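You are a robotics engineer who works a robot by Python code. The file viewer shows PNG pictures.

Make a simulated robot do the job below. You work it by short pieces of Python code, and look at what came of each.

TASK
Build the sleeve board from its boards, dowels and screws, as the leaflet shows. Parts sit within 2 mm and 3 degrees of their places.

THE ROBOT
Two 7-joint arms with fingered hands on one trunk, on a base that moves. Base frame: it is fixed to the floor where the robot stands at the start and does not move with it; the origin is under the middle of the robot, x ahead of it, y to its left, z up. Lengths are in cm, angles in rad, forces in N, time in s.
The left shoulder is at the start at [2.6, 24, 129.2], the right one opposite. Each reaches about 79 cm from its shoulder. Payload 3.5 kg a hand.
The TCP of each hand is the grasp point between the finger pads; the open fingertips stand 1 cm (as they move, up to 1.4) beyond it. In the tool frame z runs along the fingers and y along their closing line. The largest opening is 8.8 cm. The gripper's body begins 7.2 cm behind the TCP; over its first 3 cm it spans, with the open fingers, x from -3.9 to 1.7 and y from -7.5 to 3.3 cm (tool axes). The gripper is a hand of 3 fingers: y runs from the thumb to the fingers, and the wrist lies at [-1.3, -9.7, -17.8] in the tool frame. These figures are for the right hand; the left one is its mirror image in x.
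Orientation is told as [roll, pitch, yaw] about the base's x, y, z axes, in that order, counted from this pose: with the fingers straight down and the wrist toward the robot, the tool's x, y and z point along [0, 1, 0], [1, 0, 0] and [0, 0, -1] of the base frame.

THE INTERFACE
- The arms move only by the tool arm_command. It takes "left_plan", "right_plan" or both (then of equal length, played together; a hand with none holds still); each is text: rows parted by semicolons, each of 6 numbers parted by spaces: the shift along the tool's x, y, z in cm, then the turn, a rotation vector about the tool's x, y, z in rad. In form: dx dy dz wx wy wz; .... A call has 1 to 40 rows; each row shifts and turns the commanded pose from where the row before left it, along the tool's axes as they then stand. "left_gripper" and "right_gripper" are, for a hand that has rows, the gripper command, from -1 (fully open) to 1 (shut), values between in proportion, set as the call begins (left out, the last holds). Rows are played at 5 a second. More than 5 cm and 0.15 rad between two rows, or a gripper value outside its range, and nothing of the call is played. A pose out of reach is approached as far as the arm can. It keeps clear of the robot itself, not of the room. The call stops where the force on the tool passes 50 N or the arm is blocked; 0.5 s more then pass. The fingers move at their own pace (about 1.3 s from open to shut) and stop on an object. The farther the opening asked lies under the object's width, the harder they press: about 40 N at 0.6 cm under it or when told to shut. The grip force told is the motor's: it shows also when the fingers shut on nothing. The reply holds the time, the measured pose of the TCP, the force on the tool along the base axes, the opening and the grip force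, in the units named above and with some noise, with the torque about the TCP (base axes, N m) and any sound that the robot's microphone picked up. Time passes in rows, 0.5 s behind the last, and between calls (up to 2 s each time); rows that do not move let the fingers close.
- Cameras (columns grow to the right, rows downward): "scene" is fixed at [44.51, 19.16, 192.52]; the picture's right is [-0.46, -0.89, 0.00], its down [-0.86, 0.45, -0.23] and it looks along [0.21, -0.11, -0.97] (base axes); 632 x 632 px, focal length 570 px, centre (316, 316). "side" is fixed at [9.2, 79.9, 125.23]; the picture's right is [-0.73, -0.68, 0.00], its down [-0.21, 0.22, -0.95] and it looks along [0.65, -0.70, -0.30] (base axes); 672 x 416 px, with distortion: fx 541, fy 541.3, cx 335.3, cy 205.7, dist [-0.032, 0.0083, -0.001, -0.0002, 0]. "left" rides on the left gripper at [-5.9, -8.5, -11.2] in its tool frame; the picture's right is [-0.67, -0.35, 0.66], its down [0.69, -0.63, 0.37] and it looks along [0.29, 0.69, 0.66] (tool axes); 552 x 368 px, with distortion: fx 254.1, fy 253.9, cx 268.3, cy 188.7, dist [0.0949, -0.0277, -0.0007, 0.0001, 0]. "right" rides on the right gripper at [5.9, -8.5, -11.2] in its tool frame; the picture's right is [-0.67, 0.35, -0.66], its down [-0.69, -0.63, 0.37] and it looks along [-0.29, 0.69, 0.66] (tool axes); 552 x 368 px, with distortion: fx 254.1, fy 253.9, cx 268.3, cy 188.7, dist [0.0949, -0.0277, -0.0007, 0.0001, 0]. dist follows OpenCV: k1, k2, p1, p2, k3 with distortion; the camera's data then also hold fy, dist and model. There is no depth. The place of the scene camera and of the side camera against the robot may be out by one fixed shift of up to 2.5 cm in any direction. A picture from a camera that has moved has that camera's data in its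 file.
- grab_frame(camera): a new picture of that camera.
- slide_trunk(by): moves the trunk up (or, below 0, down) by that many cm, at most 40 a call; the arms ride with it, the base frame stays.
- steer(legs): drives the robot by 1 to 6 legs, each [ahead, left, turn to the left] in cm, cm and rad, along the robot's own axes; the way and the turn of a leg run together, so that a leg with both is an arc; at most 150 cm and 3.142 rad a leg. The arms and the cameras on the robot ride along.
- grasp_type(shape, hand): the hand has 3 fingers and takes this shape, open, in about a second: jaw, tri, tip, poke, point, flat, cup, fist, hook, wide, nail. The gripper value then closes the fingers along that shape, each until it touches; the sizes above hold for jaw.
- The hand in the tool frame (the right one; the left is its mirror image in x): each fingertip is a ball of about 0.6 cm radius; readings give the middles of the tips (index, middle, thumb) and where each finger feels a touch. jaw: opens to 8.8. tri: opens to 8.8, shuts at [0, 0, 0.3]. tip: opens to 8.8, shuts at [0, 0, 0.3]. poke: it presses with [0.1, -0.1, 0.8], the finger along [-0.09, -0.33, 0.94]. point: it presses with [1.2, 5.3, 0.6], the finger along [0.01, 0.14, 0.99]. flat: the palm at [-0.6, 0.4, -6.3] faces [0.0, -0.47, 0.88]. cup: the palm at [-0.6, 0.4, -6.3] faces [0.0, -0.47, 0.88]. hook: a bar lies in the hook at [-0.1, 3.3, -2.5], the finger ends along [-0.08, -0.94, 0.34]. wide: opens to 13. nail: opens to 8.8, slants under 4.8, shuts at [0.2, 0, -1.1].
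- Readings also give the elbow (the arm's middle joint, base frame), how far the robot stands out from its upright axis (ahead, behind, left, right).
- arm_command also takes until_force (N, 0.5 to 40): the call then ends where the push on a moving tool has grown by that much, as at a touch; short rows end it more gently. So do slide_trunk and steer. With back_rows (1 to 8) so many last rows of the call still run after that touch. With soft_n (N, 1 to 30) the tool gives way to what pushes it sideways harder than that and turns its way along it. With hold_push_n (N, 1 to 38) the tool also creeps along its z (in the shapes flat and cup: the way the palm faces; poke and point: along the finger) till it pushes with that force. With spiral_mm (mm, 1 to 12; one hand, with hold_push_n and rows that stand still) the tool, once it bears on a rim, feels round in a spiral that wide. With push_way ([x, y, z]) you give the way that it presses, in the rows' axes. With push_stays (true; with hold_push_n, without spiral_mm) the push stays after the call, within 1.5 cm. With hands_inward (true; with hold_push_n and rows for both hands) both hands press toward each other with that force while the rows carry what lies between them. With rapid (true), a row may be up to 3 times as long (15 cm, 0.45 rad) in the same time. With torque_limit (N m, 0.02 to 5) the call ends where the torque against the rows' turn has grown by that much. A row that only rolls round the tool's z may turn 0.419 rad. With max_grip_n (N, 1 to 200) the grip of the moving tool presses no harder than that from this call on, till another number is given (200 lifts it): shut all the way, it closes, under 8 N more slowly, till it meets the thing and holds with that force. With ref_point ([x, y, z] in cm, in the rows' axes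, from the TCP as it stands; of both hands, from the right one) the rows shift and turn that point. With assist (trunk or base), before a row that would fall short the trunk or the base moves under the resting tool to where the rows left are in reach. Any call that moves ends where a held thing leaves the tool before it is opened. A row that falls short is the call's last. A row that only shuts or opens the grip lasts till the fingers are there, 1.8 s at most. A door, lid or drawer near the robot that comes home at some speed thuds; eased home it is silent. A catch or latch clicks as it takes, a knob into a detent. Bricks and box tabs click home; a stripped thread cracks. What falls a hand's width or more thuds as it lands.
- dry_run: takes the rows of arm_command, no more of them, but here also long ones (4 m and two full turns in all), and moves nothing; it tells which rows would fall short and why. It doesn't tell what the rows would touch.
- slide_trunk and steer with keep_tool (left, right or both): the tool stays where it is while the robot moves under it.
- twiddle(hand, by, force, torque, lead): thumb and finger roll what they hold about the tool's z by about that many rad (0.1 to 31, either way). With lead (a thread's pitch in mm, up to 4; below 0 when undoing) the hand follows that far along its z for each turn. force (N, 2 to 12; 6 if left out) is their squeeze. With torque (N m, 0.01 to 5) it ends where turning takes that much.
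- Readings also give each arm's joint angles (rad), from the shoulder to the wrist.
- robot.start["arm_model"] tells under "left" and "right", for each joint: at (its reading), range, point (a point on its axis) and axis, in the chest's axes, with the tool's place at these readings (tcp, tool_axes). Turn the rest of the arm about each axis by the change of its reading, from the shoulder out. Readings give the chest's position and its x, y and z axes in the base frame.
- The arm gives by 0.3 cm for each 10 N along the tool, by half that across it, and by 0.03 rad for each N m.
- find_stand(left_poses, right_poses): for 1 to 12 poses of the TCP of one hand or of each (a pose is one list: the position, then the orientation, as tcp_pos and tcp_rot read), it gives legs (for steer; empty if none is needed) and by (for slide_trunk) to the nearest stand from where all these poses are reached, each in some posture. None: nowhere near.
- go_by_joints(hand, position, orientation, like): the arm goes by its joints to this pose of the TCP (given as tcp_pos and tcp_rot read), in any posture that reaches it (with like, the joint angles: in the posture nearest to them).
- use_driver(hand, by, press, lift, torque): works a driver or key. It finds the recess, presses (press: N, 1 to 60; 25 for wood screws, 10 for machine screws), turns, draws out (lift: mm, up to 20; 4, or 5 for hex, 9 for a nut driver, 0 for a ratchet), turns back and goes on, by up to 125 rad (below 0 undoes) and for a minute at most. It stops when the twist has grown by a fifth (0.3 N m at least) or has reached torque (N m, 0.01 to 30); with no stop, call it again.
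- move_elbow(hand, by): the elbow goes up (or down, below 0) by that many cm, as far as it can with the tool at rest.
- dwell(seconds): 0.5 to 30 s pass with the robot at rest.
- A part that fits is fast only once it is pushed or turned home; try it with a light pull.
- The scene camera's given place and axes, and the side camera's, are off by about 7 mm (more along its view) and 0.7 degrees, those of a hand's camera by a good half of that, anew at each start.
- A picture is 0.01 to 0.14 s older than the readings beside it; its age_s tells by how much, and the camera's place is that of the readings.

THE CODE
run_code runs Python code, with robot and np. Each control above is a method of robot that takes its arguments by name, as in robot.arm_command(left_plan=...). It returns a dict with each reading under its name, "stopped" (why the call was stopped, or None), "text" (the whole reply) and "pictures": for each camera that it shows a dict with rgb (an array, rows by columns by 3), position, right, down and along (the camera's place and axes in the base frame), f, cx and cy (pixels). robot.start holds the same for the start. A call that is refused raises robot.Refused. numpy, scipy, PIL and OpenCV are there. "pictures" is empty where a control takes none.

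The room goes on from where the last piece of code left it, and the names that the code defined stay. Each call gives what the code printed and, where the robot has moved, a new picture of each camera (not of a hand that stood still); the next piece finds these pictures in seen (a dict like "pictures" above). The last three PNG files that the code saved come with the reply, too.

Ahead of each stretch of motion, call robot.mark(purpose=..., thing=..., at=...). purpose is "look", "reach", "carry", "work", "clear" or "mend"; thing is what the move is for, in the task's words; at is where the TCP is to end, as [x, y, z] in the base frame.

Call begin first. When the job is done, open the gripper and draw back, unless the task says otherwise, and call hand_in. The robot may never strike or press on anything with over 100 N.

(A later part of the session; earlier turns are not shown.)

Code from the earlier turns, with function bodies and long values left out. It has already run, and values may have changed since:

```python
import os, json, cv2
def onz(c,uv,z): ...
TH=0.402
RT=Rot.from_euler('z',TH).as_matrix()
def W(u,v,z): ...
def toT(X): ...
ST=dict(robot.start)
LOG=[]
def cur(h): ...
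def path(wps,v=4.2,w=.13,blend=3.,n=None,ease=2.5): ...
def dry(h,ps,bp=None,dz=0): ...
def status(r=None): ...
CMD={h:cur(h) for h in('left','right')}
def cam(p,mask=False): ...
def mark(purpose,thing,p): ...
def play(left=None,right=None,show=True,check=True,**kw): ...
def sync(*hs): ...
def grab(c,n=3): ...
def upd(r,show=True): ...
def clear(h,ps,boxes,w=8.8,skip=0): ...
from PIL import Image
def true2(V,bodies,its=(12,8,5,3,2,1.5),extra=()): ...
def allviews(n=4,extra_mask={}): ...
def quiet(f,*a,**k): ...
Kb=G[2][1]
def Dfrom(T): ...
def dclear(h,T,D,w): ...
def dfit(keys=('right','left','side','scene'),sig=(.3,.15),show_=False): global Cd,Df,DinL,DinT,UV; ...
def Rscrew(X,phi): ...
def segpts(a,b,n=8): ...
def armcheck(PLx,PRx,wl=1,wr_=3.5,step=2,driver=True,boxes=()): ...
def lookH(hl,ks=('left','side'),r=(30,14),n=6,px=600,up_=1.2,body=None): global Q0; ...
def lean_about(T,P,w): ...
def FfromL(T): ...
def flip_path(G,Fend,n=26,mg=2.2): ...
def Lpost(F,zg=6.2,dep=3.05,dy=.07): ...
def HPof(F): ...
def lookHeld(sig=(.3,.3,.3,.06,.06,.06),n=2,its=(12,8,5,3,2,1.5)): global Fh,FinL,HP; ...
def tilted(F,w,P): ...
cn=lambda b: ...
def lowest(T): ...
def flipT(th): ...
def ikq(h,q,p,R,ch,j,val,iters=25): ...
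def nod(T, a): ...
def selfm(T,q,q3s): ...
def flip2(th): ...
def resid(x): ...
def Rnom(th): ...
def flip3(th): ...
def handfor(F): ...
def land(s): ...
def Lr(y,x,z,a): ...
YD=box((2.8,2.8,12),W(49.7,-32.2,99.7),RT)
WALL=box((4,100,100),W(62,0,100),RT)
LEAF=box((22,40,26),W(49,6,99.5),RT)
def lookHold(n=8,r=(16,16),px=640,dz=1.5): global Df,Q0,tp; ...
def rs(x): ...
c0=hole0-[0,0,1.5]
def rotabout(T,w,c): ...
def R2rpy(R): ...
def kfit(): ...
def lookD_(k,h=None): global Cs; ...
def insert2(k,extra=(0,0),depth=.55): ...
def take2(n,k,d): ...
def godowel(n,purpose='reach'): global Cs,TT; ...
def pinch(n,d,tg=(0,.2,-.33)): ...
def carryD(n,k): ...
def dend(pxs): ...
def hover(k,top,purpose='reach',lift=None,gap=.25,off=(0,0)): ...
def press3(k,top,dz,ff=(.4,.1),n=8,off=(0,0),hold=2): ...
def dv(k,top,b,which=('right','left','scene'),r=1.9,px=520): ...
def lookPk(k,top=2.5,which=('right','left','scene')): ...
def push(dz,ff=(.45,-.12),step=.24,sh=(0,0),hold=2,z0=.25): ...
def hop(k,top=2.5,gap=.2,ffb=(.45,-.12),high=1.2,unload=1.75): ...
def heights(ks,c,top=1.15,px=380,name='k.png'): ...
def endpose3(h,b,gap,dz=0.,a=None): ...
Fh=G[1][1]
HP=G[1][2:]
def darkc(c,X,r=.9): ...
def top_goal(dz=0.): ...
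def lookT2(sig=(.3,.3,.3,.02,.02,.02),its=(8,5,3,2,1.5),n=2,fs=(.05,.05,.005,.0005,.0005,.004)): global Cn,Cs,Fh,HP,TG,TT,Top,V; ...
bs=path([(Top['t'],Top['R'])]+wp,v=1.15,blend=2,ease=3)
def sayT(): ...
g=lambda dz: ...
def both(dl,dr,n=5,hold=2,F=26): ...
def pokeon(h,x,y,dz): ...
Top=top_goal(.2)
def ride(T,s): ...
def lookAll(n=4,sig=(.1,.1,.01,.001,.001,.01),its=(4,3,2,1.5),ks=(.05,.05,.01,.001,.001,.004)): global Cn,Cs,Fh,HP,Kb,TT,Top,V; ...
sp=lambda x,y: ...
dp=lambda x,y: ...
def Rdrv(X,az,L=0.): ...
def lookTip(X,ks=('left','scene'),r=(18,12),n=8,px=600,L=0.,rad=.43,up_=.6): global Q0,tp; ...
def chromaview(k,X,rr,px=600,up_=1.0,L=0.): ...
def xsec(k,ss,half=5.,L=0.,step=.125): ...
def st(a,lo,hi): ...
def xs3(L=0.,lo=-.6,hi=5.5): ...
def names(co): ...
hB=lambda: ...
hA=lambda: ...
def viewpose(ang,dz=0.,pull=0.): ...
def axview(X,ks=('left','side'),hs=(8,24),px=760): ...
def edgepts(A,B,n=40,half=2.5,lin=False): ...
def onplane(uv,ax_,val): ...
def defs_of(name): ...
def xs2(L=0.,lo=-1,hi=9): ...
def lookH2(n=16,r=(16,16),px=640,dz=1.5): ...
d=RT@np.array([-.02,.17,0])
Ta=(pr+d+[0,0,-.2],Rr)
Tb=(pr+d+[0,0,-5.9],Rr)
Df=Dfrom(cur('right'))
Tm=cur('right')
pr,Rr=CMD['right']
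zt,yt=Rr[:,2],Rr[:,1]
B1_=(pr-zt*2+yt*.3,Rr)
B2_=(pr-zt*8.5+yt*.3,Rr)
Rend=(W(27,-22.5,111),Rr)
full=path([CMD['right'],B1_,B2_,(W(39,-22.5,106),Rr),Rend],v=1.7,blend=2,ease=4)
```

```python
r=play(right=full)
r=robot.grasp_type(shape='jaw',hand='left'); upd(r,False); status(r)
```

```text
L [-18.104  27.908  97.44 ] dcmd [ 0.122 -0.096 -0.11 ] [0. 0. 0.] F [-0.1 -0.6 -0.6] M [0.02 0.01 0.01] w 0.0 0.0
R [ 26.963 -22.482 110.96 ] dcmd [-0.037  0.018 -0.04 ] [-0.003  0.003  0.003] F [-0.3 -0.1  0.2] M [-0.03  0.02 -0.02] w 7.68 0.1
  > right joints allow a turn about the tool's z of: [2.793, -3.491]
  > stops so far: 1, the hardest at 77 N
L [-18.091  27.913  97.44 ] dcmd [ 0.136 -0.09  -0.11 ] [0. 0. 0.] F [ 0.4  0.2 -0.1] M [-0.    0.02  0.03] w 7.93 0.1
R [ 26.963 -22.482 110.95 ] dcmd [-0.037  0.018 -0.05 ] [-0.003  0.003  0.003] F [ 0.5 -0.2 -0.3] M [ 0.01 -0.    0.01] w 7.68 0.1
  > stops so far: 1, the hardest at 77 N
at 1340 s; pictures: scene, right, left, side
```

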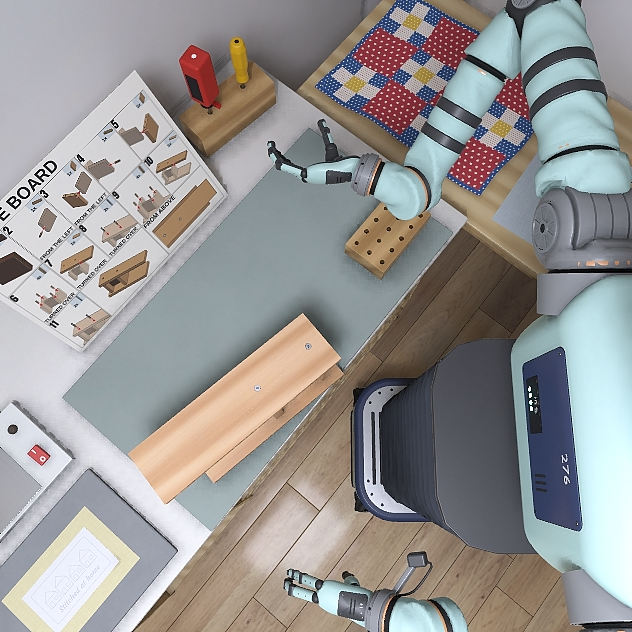

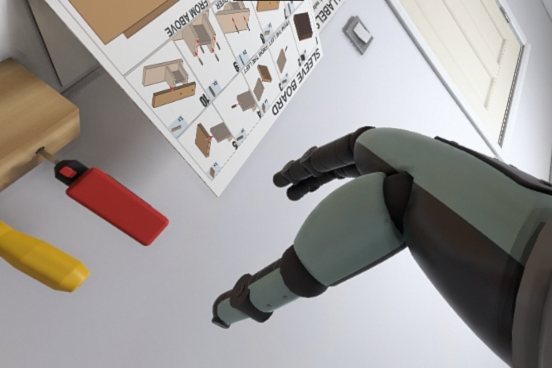

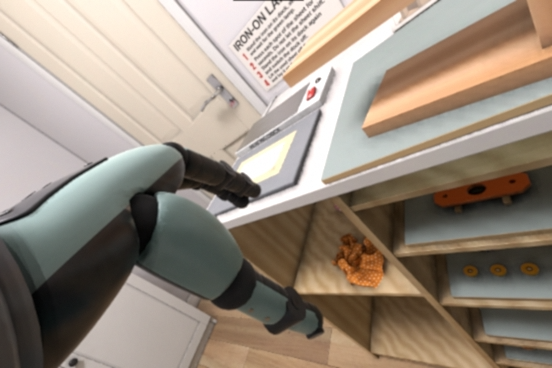

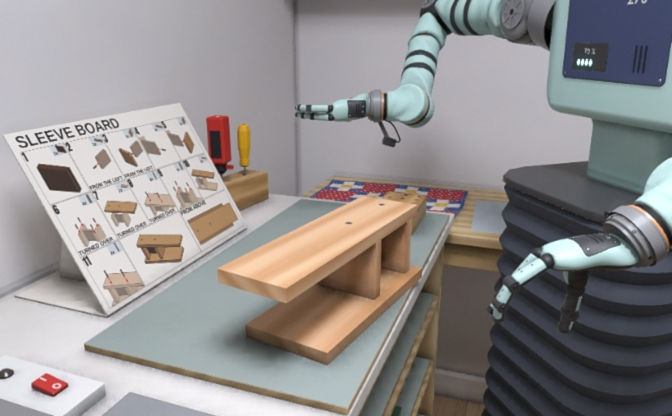

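```python
s0=robot.start['pictures']; a=grab('scene',6); b=grab('side',6)
ra=cam(a)['rgb'].astype(np.uint8); rb=cam(b)['rgb'].astype(np.uint8)
Image.fromarray(cv2.resize(np.concatenate([s0['scene']['rgb'],ra],1),None,fx=1.4,fy=1.4,interpolation=cv2.INTER_CUBIC)).save('d1.png')
cr=lambda im:cv2.resize(im[100:215,185:285],None,fx=6,fy=6,interpolation=cv2.INTER_CUBIC)
cs=lambda im:cv2.resize(im[25:140,165:265],None,fx=6,fy=6,interpolation=cv2.INTER_CUBIC)
Image.fromarray(np.concatenate([np.concatenate([cr(s0['side']['rgb']),cr(rb)],1),np.concatenate([cs(s0['scene']['rgb']),cs(ra)],1)],0)).save('d2.png')
V=allviews(10)
sg=(.15,.15,.15,.01,.01,.01)
G,Cs,TT=quiet(true2,V,[(Fh,[Fh],sg),(Top,[Top],sg),(HP[0],[HP[0]],sg),(HP[2],[HP[2]],sg),(Kb,[Kb],(.05,.05,.01,.001,.001,.004))],its=(3,2,1.5,1.5),extra=[HP[1]])
F_=G[0][1]
for nm,b0,g in(('top',Top,G[1][1]),('post A',HP[0],G[2][1]),('post B',HP[2],G[3][1])):
    print(nm,np.round((g['t']-F_['t'])@F_['R'],2),np.round(np.abs(F_['R'].T@g['R']),3).tolist())
```

```text
top [  0.04  -2.97 -10.78] [[1.0, 0.001, 0.004], [0.001, 1.0, 0.0], [0.004, 0.0, 1.0]]
post A [ 0.02  1.32 -5.32] [[1.0, 0.005, 0.003], [0.003, 0.001, 1.0], [0.005, 1.0, 0.001]]
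post B [ 0.09 12.18 -5.32] [[1.0, 0.005, 0.002], [0.002, 0.0, 1.0], [0.005, 1.0, 0.0]]
at 1340 s; pictures: d1.png, d2.png
```

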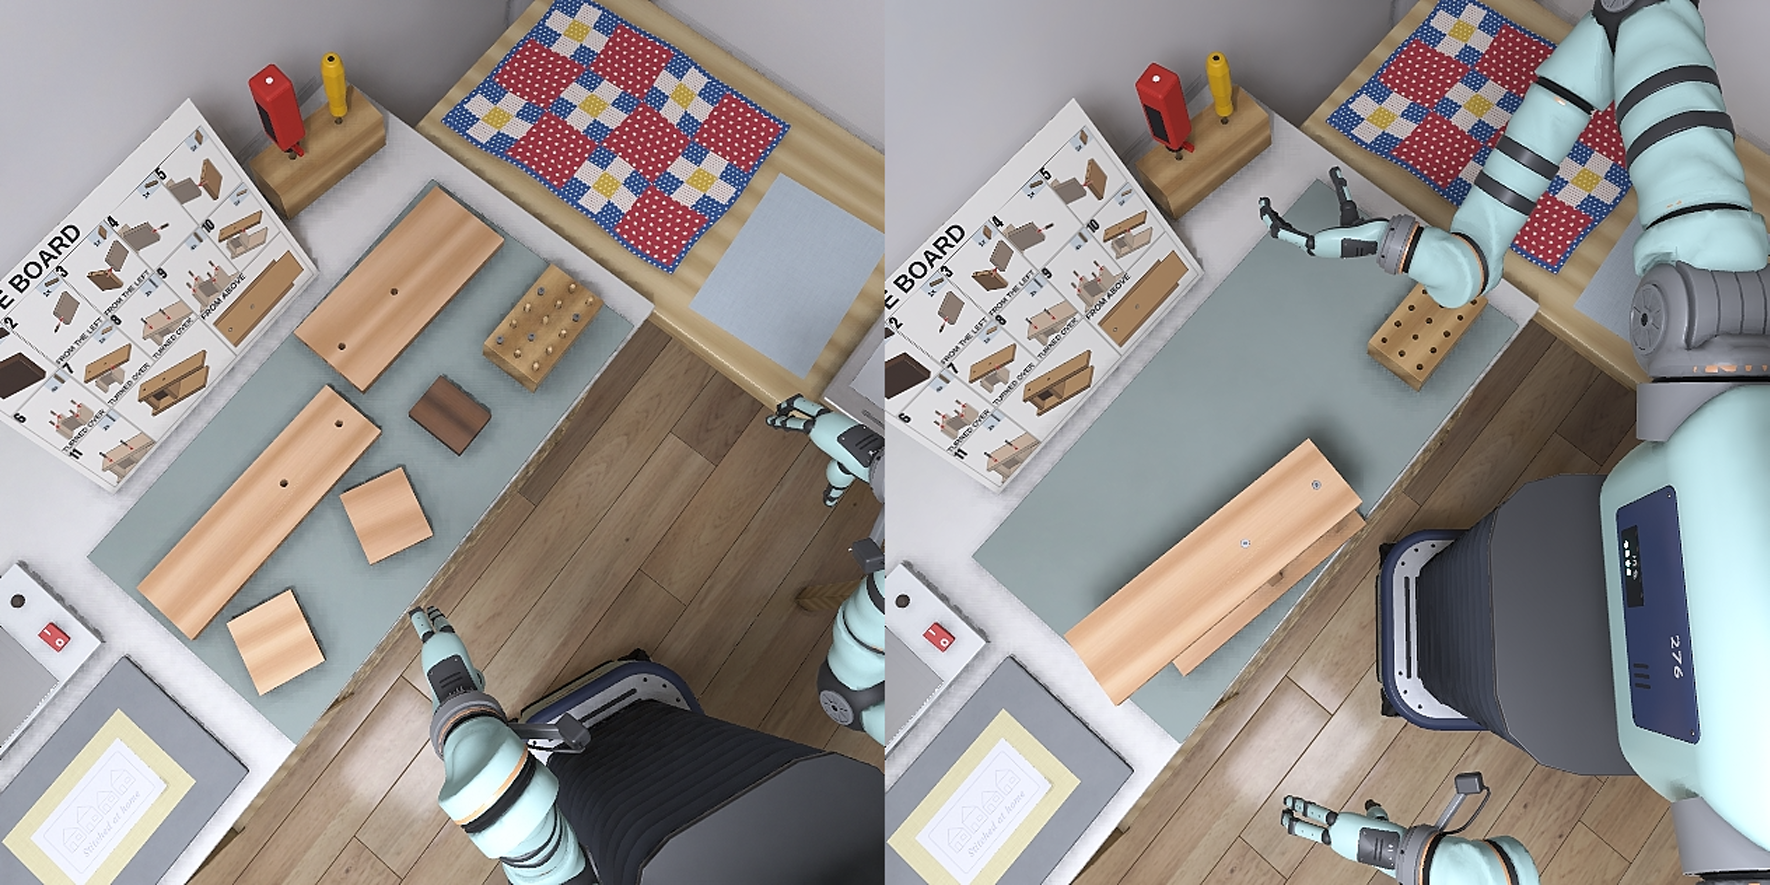

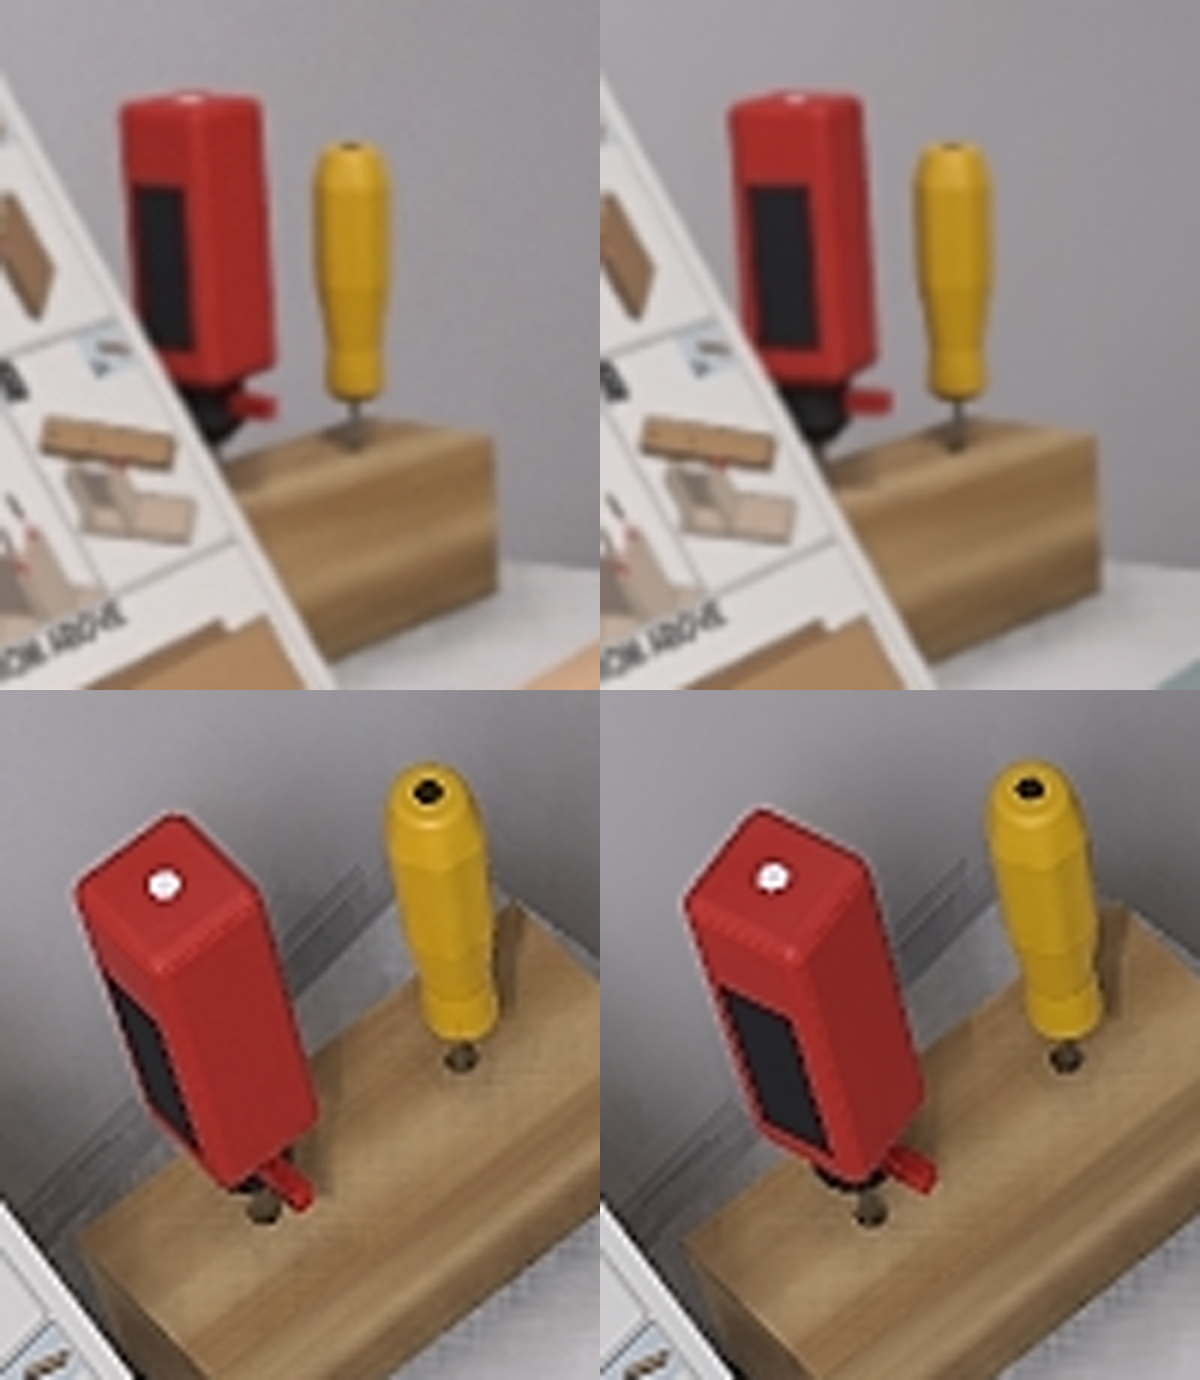

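```python
im=s0['scene']['rgb'][380:480,540:632].astype(float); im=np.clip((im/255)**.6*320-30,0,255).astype(np.uint8)
Image.fromarray(cv2.resize(im,None,fx=8,fy=8,interpolation=cv2.INTER_CUBIC)).save('d1.png')
c0=cam(s0['scene'])
for z in(0,10,30,80): print(z,toT(np.array(onz(c0,np.array([588.,427.]),z)).reshape(-1)[:3]))
Image.fromarray(np.concatenate([s0['left']['rgb'],s0['right']['rgb']],1)).save('d2.png')
Image.fromarray(np.concatenate([s0['side']['rgb'],rb],1)).save('d3.png')
bs=[]
for l in LOG:
    x_,y_,a=l['robot x, y, heading']; t=tuple(np.round(np.r_[toT(np.array([x_,y_,0]))[:2]/3,(a-TH)*10]))
    if not bs or bs[-1][1]!=t: bs.append((l['clock'],t))
print([(c_,t[0]*3,t[1]*3,t[2]/10) for c_,t in bs]); print(ST['stands out'])
```

```text
Traceback (most recent call last):
  File "code636", line 3, in <module>
    c0=cam(s0['scene'])
  File "code13", line 23, in cam
    c=mkcam(p,DC[p['cam']])
                 ~^^^^^^^
KeyError: 'cam'
at 1340 s; pictures: d1.png
```

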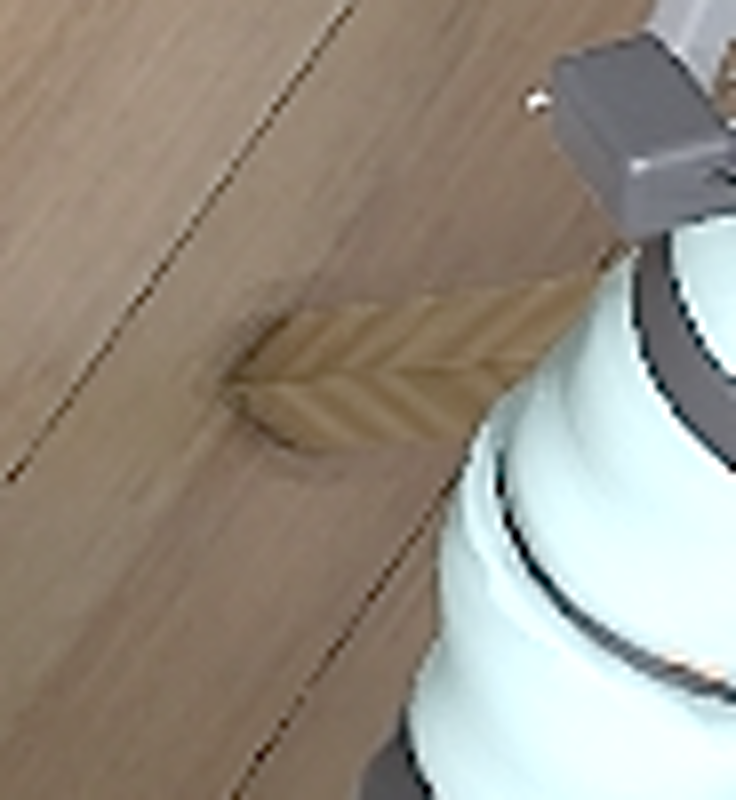

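Request:
hand_in()

```text
Handed in.
```

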